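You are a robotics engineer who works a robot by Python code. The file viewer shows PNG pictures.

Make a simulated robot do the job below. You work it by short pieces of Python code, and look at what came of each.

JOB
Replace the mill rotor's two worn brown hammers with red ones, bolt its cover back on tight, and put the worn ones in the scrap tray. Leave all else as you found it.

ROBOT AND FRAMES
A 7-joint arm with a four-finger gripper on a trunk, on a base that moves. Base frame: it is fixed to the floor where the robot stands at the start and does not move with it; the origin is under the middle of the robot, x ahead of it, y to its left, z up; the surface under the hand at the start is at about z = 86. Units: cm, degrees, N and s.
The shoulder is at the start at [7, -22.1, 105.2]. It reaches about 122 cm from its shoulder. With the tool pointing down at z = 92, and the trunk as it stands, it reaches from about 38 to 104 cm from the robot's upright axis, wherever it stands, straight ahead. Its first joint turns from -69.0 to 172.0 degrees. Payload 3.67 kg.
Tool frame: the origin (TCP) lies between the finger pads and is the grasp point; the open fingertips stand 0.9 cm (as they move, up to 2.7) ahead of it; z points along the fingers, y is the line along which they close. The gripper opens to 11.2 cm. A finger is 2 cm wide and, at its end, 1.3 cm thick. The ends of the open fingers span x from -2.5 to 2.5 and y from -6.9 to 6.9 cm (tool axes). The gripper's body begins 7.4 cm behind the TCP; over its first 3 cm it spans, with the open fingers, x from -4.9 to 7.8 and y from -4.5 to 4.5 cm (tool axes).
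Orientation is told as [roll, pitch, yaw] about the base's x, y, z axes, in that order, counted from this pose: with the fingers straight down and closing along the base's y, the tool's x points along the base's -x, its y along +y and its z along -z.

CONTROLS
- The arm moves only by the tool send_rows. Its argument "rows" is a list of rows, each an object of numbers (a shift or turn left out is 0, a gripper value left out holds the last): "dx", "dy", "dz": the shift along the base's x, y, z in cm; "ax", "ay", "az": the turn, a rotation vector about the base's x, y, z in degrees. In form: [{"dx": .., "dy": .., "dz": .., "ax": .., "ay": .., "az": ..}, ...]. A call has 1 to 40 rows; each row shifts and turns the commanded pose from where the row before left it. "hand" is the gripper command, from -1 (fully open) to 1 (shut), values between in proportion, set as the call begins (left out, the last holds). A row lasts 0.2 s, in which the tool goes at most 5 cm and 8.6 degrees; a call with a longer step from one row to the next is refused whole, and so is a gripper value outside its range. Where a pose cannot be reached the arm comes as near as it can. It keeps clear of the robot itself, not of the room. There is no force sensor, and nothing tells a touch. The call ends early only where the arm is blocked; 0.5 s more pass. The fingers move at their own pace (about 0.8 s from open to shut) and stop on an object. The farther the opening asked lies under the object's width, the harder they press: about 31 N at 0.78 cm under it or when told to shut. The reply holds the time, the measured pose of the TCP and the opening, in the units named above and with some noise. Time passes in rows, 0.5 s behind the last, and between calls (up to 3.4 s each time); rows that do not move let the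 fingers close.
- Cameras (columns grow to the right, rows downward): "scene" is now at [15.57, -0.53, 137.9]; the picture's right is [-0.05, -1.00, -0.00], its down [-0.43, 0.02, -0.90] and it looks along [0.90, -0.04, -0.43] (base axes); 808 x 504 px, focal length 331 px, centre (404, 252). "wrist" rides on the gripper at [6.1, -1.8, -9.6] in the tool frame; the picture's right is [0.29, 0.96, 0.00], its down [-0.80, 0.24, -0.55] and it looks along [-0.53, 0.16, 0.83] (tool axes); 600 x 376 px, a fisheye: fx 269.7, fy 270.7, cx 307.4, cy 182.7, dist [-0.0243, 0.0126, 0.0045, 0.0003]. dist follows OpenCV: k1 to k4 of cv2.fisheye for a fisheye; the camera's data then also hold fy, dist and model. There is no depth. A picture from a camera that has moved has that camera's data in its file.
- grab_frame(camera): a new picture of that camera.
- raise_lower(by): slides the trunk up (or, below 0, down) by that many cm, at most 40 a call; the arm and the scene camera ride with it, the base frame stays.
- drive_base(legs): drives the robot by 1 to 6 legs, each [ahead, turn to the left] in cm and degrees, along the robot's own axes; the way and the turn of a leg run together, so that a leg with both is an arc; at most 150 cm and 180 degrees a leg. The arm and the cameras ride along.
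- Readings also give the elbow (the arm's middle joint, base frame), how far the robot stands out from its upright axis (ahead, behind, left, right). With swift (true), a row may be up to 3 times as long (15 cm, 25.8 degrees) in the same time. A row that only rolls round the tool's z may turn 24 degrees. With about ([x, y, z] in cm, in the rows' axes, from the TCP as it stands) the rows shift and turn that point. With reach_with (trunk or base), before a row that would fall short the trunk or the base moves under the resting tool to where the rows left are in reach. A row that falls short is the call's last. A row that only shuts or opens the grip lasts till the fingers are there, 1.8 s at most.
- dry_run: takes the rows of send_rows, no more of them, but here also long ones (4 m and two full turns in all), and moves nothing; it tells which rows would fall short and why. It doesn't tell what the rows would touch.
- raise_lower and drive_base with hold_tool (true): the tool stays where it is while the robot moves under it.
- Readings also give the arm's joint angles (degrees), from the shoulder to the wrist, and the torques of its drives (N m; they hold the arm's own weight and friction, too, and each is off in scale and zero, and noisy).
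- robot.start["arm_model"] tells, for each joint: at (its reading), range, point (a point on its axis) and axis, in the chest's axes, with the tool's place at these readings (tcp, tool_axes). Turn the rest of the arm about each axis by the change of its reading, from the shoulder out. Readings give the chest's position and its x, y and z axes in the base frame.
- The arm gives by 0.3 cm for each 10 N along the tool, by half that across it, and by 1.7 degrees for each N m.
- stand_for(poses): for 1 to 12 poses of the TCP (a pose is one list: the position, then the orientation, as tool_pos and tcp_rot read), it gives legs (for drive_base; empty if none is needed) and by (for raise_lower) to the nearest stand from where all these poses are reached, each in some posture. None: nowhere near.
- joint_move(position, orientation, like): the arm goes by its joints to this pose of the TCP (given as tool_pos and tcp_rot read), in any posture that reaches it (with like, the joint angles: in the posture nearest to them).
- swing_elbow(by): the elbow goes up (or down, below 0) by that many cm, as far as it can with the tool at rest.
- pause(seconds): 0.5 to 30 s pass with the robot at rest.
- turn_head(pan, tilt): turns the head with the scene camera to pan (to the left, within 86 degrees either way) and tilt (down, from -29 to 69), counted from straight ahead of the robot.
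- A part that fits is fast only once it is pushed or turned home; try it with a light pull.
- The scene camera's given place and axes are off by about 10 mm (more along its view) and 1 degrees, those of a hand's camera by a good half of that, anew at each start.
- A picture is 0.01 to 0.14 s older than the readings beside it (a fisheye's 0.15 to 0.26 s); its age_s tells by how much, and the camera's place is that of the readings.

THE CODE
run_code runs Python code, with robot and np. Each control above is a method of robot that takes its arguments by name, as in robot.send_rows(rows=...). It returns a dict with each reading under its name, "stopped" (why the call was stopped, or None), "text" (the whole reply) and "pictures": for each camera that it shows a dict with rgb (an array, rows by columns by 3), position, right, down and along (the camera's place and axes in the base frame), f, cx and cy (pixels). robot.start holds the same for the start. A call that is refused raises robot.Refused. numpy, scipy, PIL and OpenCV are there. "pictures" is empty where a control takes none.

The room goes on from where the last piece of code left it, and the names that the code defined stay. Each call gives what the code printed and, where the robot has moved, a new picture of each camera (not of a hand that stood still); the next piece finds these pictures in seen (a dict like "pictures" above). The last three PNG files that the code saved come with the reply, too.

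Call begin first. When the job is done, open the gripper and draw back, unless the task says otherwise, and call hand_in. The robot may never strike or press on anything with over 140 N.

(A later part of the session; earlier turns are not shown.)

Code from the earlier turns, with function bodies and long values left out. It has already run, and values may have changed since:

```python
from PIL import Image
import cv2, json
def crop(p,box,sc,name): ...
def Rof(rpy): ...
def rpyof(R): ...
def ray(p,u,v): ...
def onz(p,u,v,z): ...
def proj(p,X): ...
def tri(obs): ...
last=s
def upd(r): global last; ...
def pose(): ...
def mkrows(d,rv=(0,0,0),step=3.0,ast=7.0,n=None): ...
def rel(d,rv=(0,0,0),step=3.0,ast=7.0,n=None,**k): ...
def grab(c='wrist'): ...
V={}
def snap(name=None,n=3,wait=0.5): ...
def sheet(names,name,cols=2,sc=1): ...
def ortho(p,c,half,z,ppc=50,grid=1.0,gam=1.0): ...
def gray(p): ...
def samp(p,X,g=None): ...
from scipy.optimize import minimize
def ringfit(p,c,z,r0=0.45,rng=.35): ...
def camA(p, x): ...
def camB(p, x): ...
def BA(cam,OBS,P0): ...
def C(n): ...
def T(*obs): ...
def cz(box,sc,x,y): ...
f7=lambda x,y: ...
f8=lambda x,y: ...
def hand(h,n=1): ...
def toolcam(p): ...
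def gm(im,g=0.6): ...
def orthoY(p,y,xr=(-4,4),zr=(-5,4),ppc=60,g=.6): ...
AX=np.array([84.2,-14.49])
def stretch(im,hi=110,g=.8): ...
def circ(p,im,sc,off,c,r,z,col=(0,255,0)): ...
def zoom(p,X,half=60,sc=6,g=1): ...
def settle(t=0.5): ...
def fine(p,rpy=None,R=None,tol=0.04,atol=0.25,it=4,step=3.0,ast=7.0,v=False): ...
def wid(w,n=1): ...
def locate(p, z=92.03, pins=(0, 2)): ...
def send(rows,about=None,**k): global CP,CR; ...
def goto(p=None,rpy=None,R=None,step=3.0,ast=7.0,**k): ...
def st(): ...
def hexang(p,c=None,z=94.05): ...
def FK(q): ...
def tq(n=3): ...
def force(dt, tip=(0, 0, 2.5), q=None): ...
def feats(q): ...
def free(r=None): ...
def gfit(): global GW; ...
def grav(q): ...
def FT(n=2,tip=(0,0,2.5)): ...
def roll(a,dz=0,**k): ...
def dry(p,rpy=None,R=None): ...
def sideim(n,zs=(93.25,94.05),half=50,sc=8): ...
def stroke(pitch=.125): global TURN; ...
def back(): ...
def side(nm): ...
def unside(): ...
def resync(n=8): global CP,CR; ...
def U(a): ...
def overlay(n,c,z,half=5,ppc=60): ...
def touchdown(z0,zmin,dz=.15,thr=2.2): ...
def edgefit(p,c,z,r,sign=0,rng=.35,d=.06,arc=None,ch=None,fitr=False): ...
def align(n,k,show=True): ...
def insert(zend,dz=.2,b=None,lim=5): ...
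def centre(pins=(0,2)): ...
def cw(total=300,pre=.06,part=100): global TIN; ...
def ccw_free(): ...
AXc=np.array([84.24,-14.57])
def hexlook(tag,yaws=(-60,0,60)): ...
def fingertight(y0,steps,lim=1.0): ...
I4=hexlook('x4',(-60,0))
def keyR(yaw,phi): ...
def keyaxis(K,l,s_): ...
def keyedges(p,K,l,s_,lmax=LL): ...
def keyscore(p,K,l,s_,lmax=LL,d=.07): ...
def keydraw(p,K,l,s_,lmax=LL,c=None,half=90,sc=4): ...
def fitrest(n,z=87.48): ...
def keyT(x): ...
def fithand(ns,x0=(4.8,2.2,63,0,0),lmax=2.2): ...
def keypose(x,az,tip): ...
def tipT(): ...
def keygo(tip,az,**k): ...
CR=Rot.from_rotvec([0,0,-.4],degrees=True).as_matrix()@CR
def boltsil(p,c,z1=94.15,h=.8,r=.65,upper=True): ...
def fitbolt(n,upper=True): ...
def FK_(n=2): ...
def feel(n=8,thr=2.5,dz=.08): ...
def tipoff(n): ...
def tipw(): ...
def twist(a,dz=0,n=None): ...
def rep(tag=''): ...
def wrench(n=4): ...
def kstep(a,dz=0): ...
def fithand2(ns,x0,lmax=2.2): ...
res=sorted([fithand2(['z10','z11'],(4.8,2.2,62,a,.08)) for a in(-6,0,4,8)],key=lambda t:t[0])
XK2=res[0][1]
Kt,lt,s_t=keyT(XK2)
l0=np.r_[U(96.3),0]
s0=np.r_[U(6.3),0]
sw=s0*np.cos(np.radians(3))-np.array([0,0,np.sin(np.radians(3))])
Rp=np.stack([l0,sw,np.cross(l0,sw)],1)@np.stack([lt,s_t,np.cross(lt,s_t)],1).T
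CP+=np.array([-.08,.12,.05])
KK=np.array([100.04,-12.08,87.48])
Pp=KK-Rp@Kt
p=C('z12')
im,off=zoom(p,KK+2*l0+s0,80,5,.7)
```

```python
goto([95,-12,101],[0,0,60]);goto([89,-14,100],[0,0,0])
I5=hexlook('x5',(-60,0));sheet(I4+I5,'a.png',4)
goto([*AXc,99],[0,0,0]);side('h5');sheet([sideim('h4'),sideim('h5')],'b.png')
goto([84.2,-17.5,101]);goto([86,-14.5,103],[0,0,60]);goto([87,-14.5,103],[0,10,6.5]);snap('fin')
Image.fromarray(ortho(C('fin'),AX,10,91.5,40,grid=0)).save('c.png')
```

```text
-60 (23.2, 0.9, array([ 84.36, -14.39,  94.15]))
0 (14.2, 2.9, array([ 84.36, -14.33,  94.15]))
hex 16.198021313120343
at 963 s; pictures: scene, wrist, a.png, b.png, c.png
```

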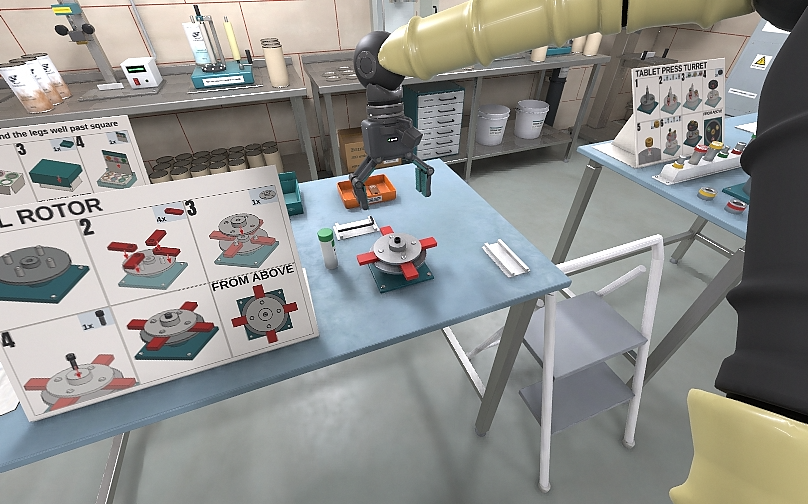

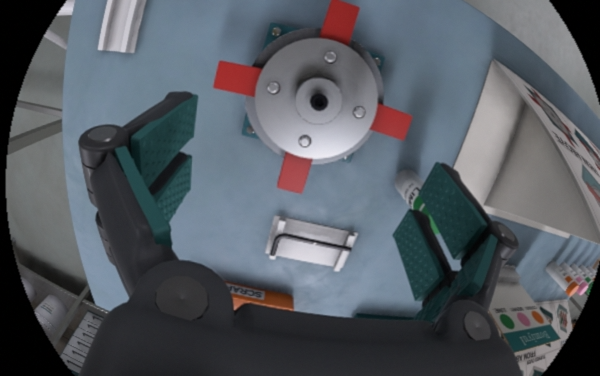

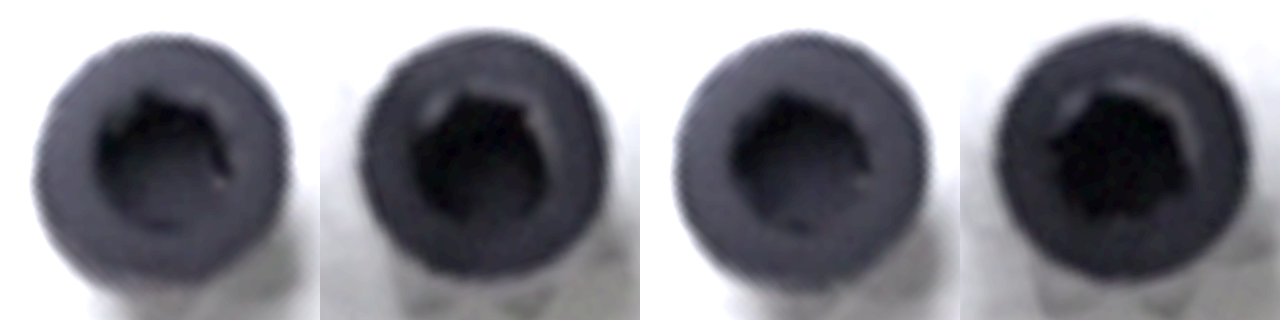

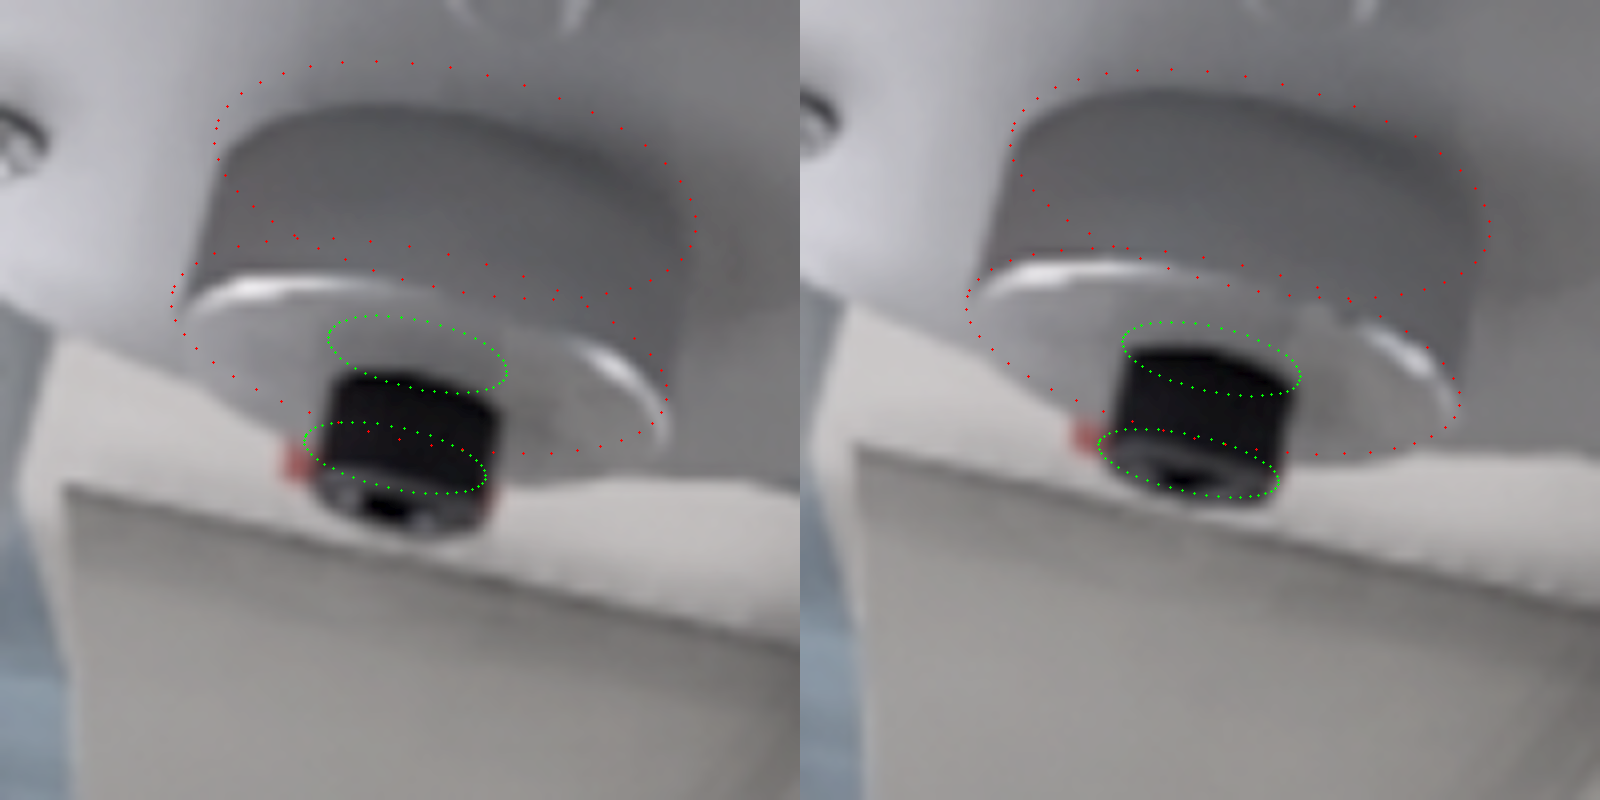

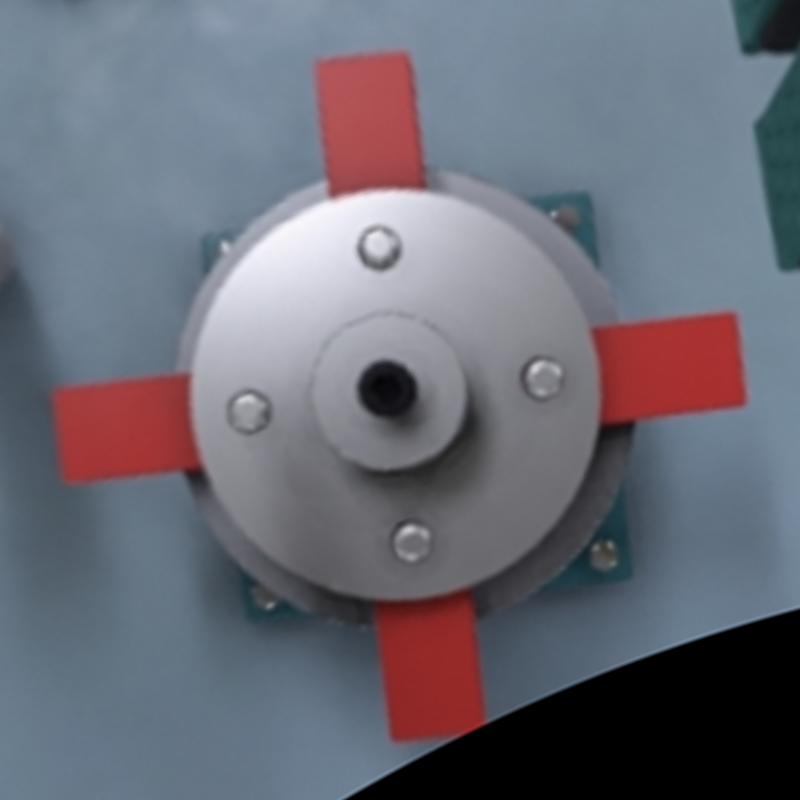

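```python
goto([79.6,-18,116],[0,0,0]);snap('end');st()
S=grab('scene')
sheet([V['s1']['rgb'][150:320,260:560],S['rgb'][150:320,260:560]],'a.png',1,4)
sheet([V['w1']['rgb'],V['end']['rgb']],'b.png',2,1.3)
```

```text
t 964.7 cmd [ 79.6 -18.  116. ] [-0.  0.  0.] err [ 0.05  0.13 -0.02] [0.1 0.2 0.2] w 11.21 q [153.1, 38.6, 47.7, 109.2, -45.5, -82.7, 49.0] tq [27.62, -16.38, 13.01, -11.66, 0.32, 0.2, -0.06]
at 965 s; pictures: scene, wrist, a.png, b.png
```

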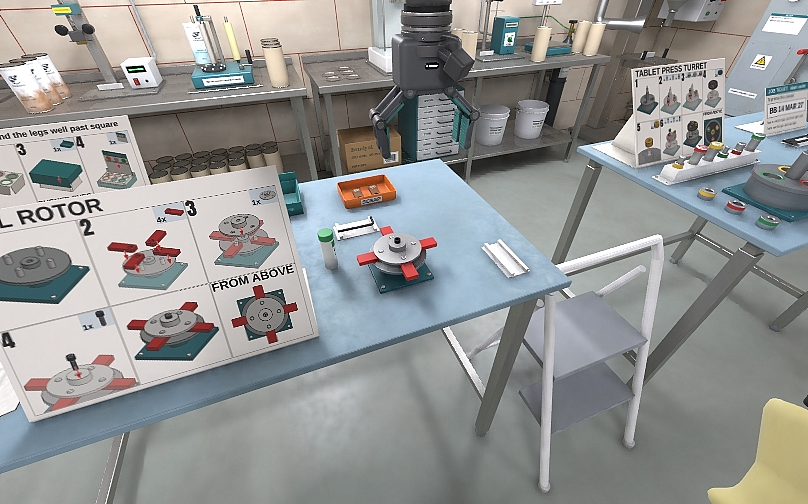

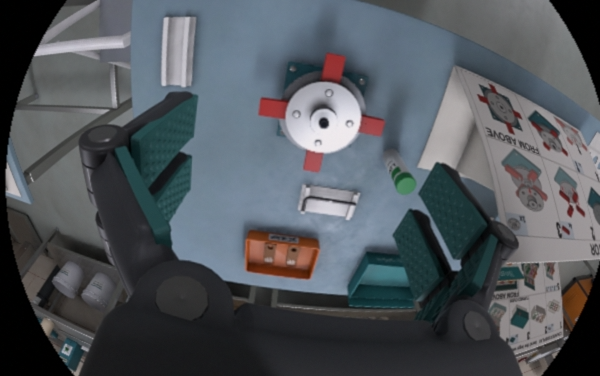

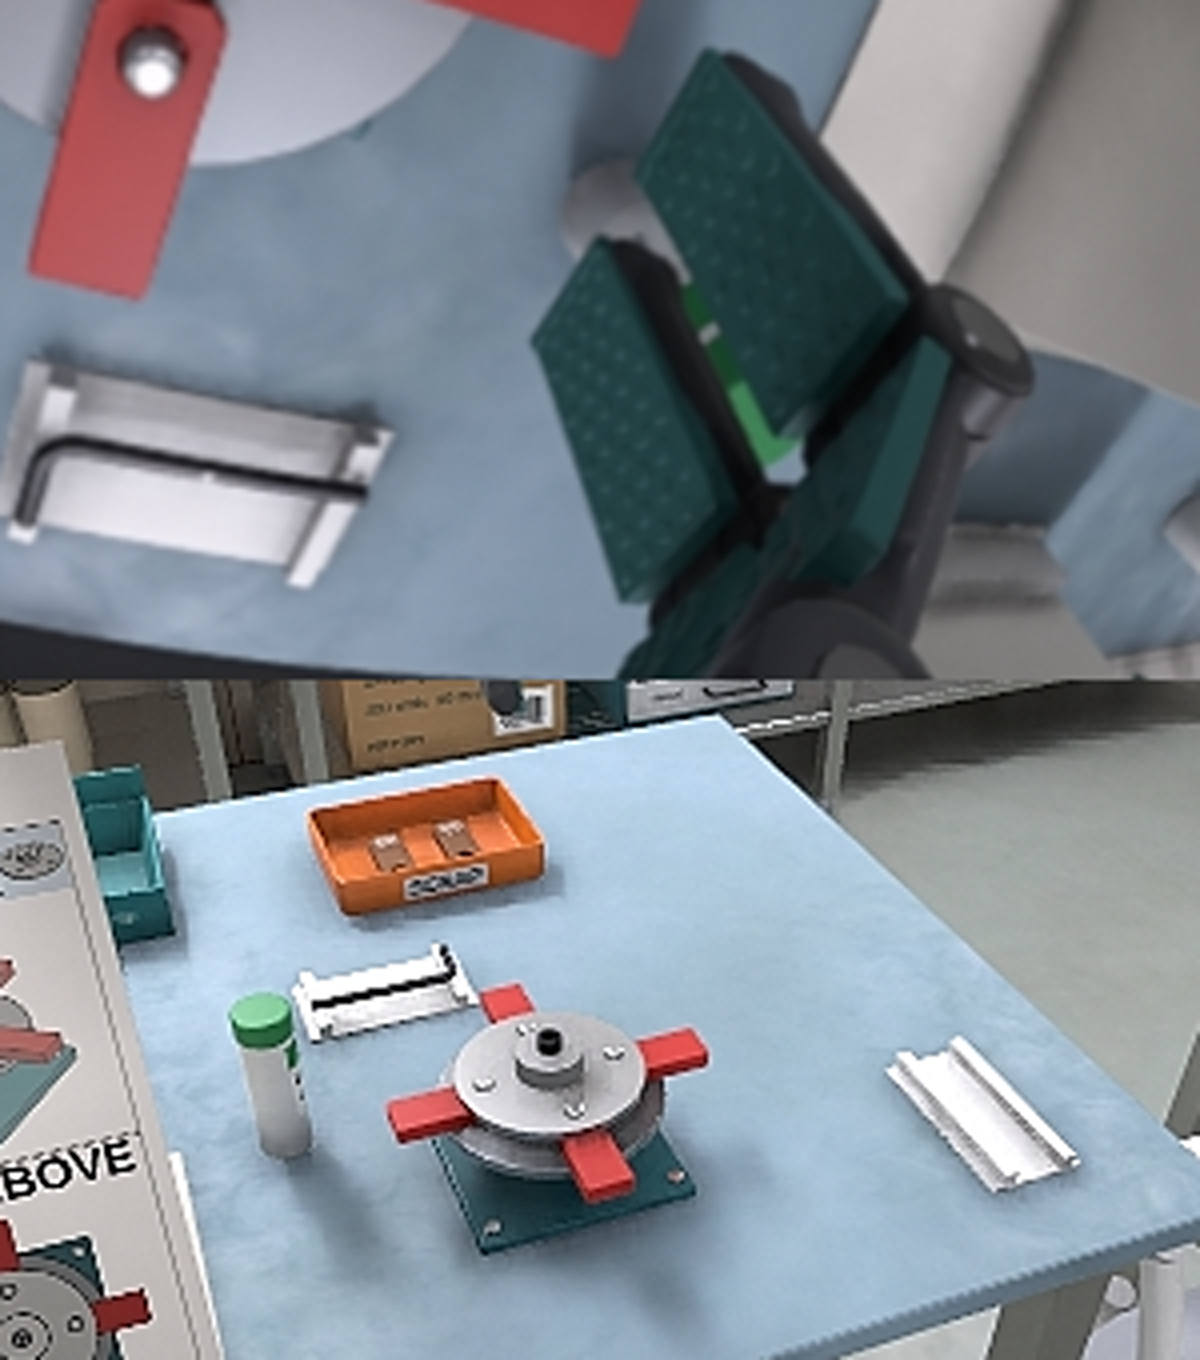

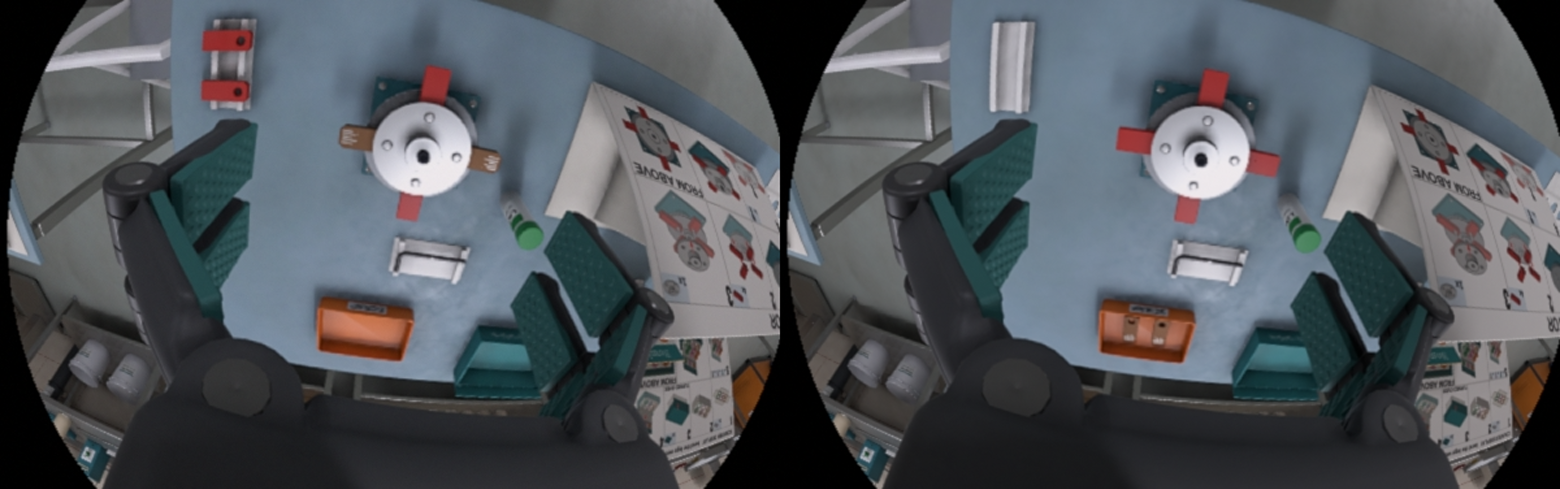

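```python
sheet([ortho(C(n),(116.5,-13.5),9,89,26,grid=2) for n in['m6','o0','o1','o2','o3','end']],'a.png',3)
```

```text
at 965 s; pictures: a.png
```

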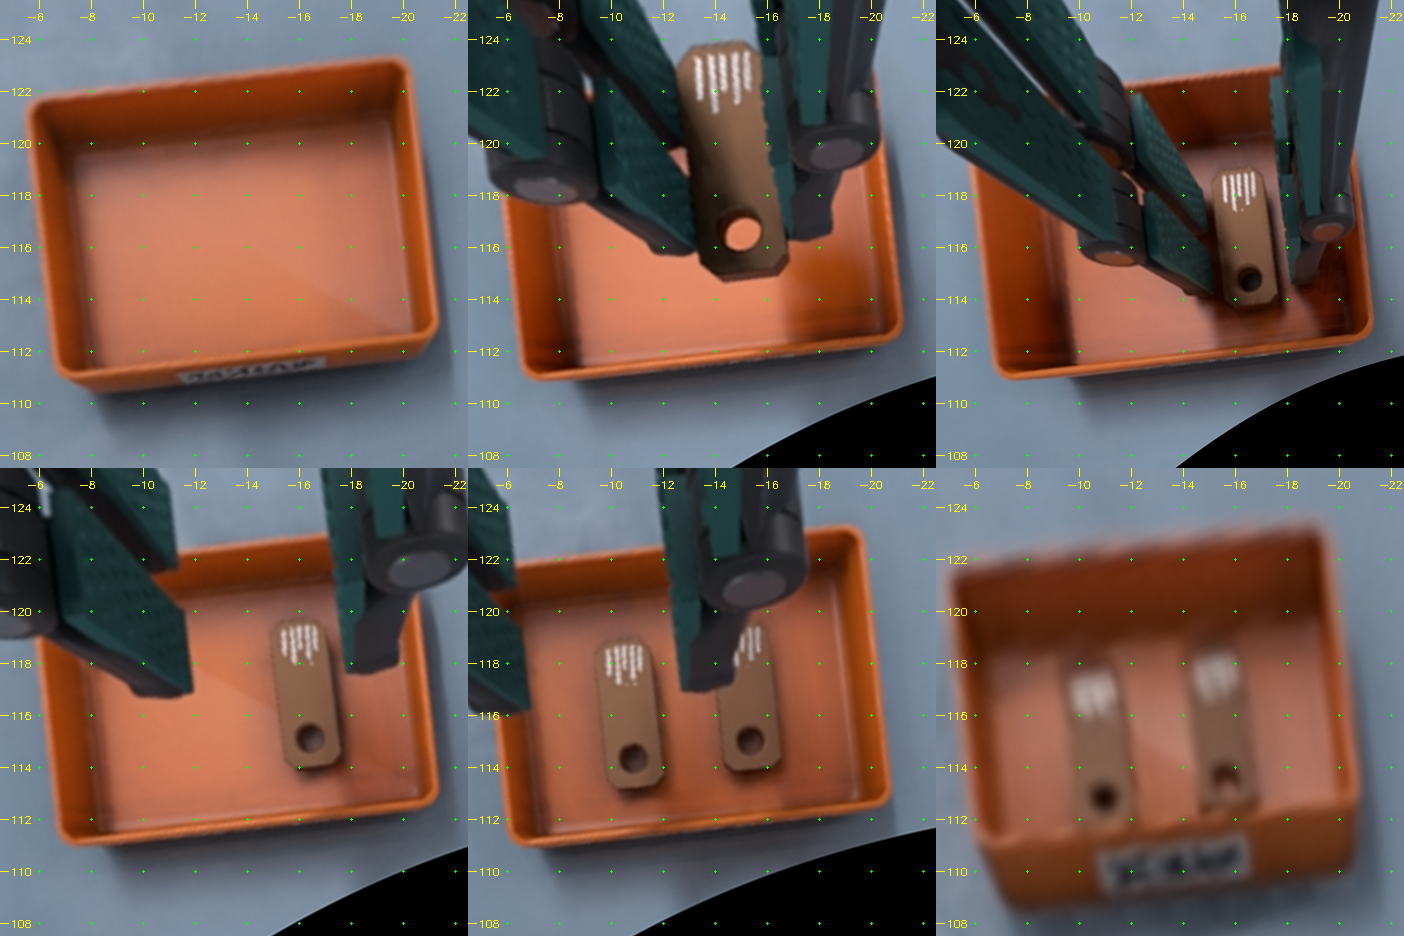

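Request:
hand_in()

```text
Handed in.
```

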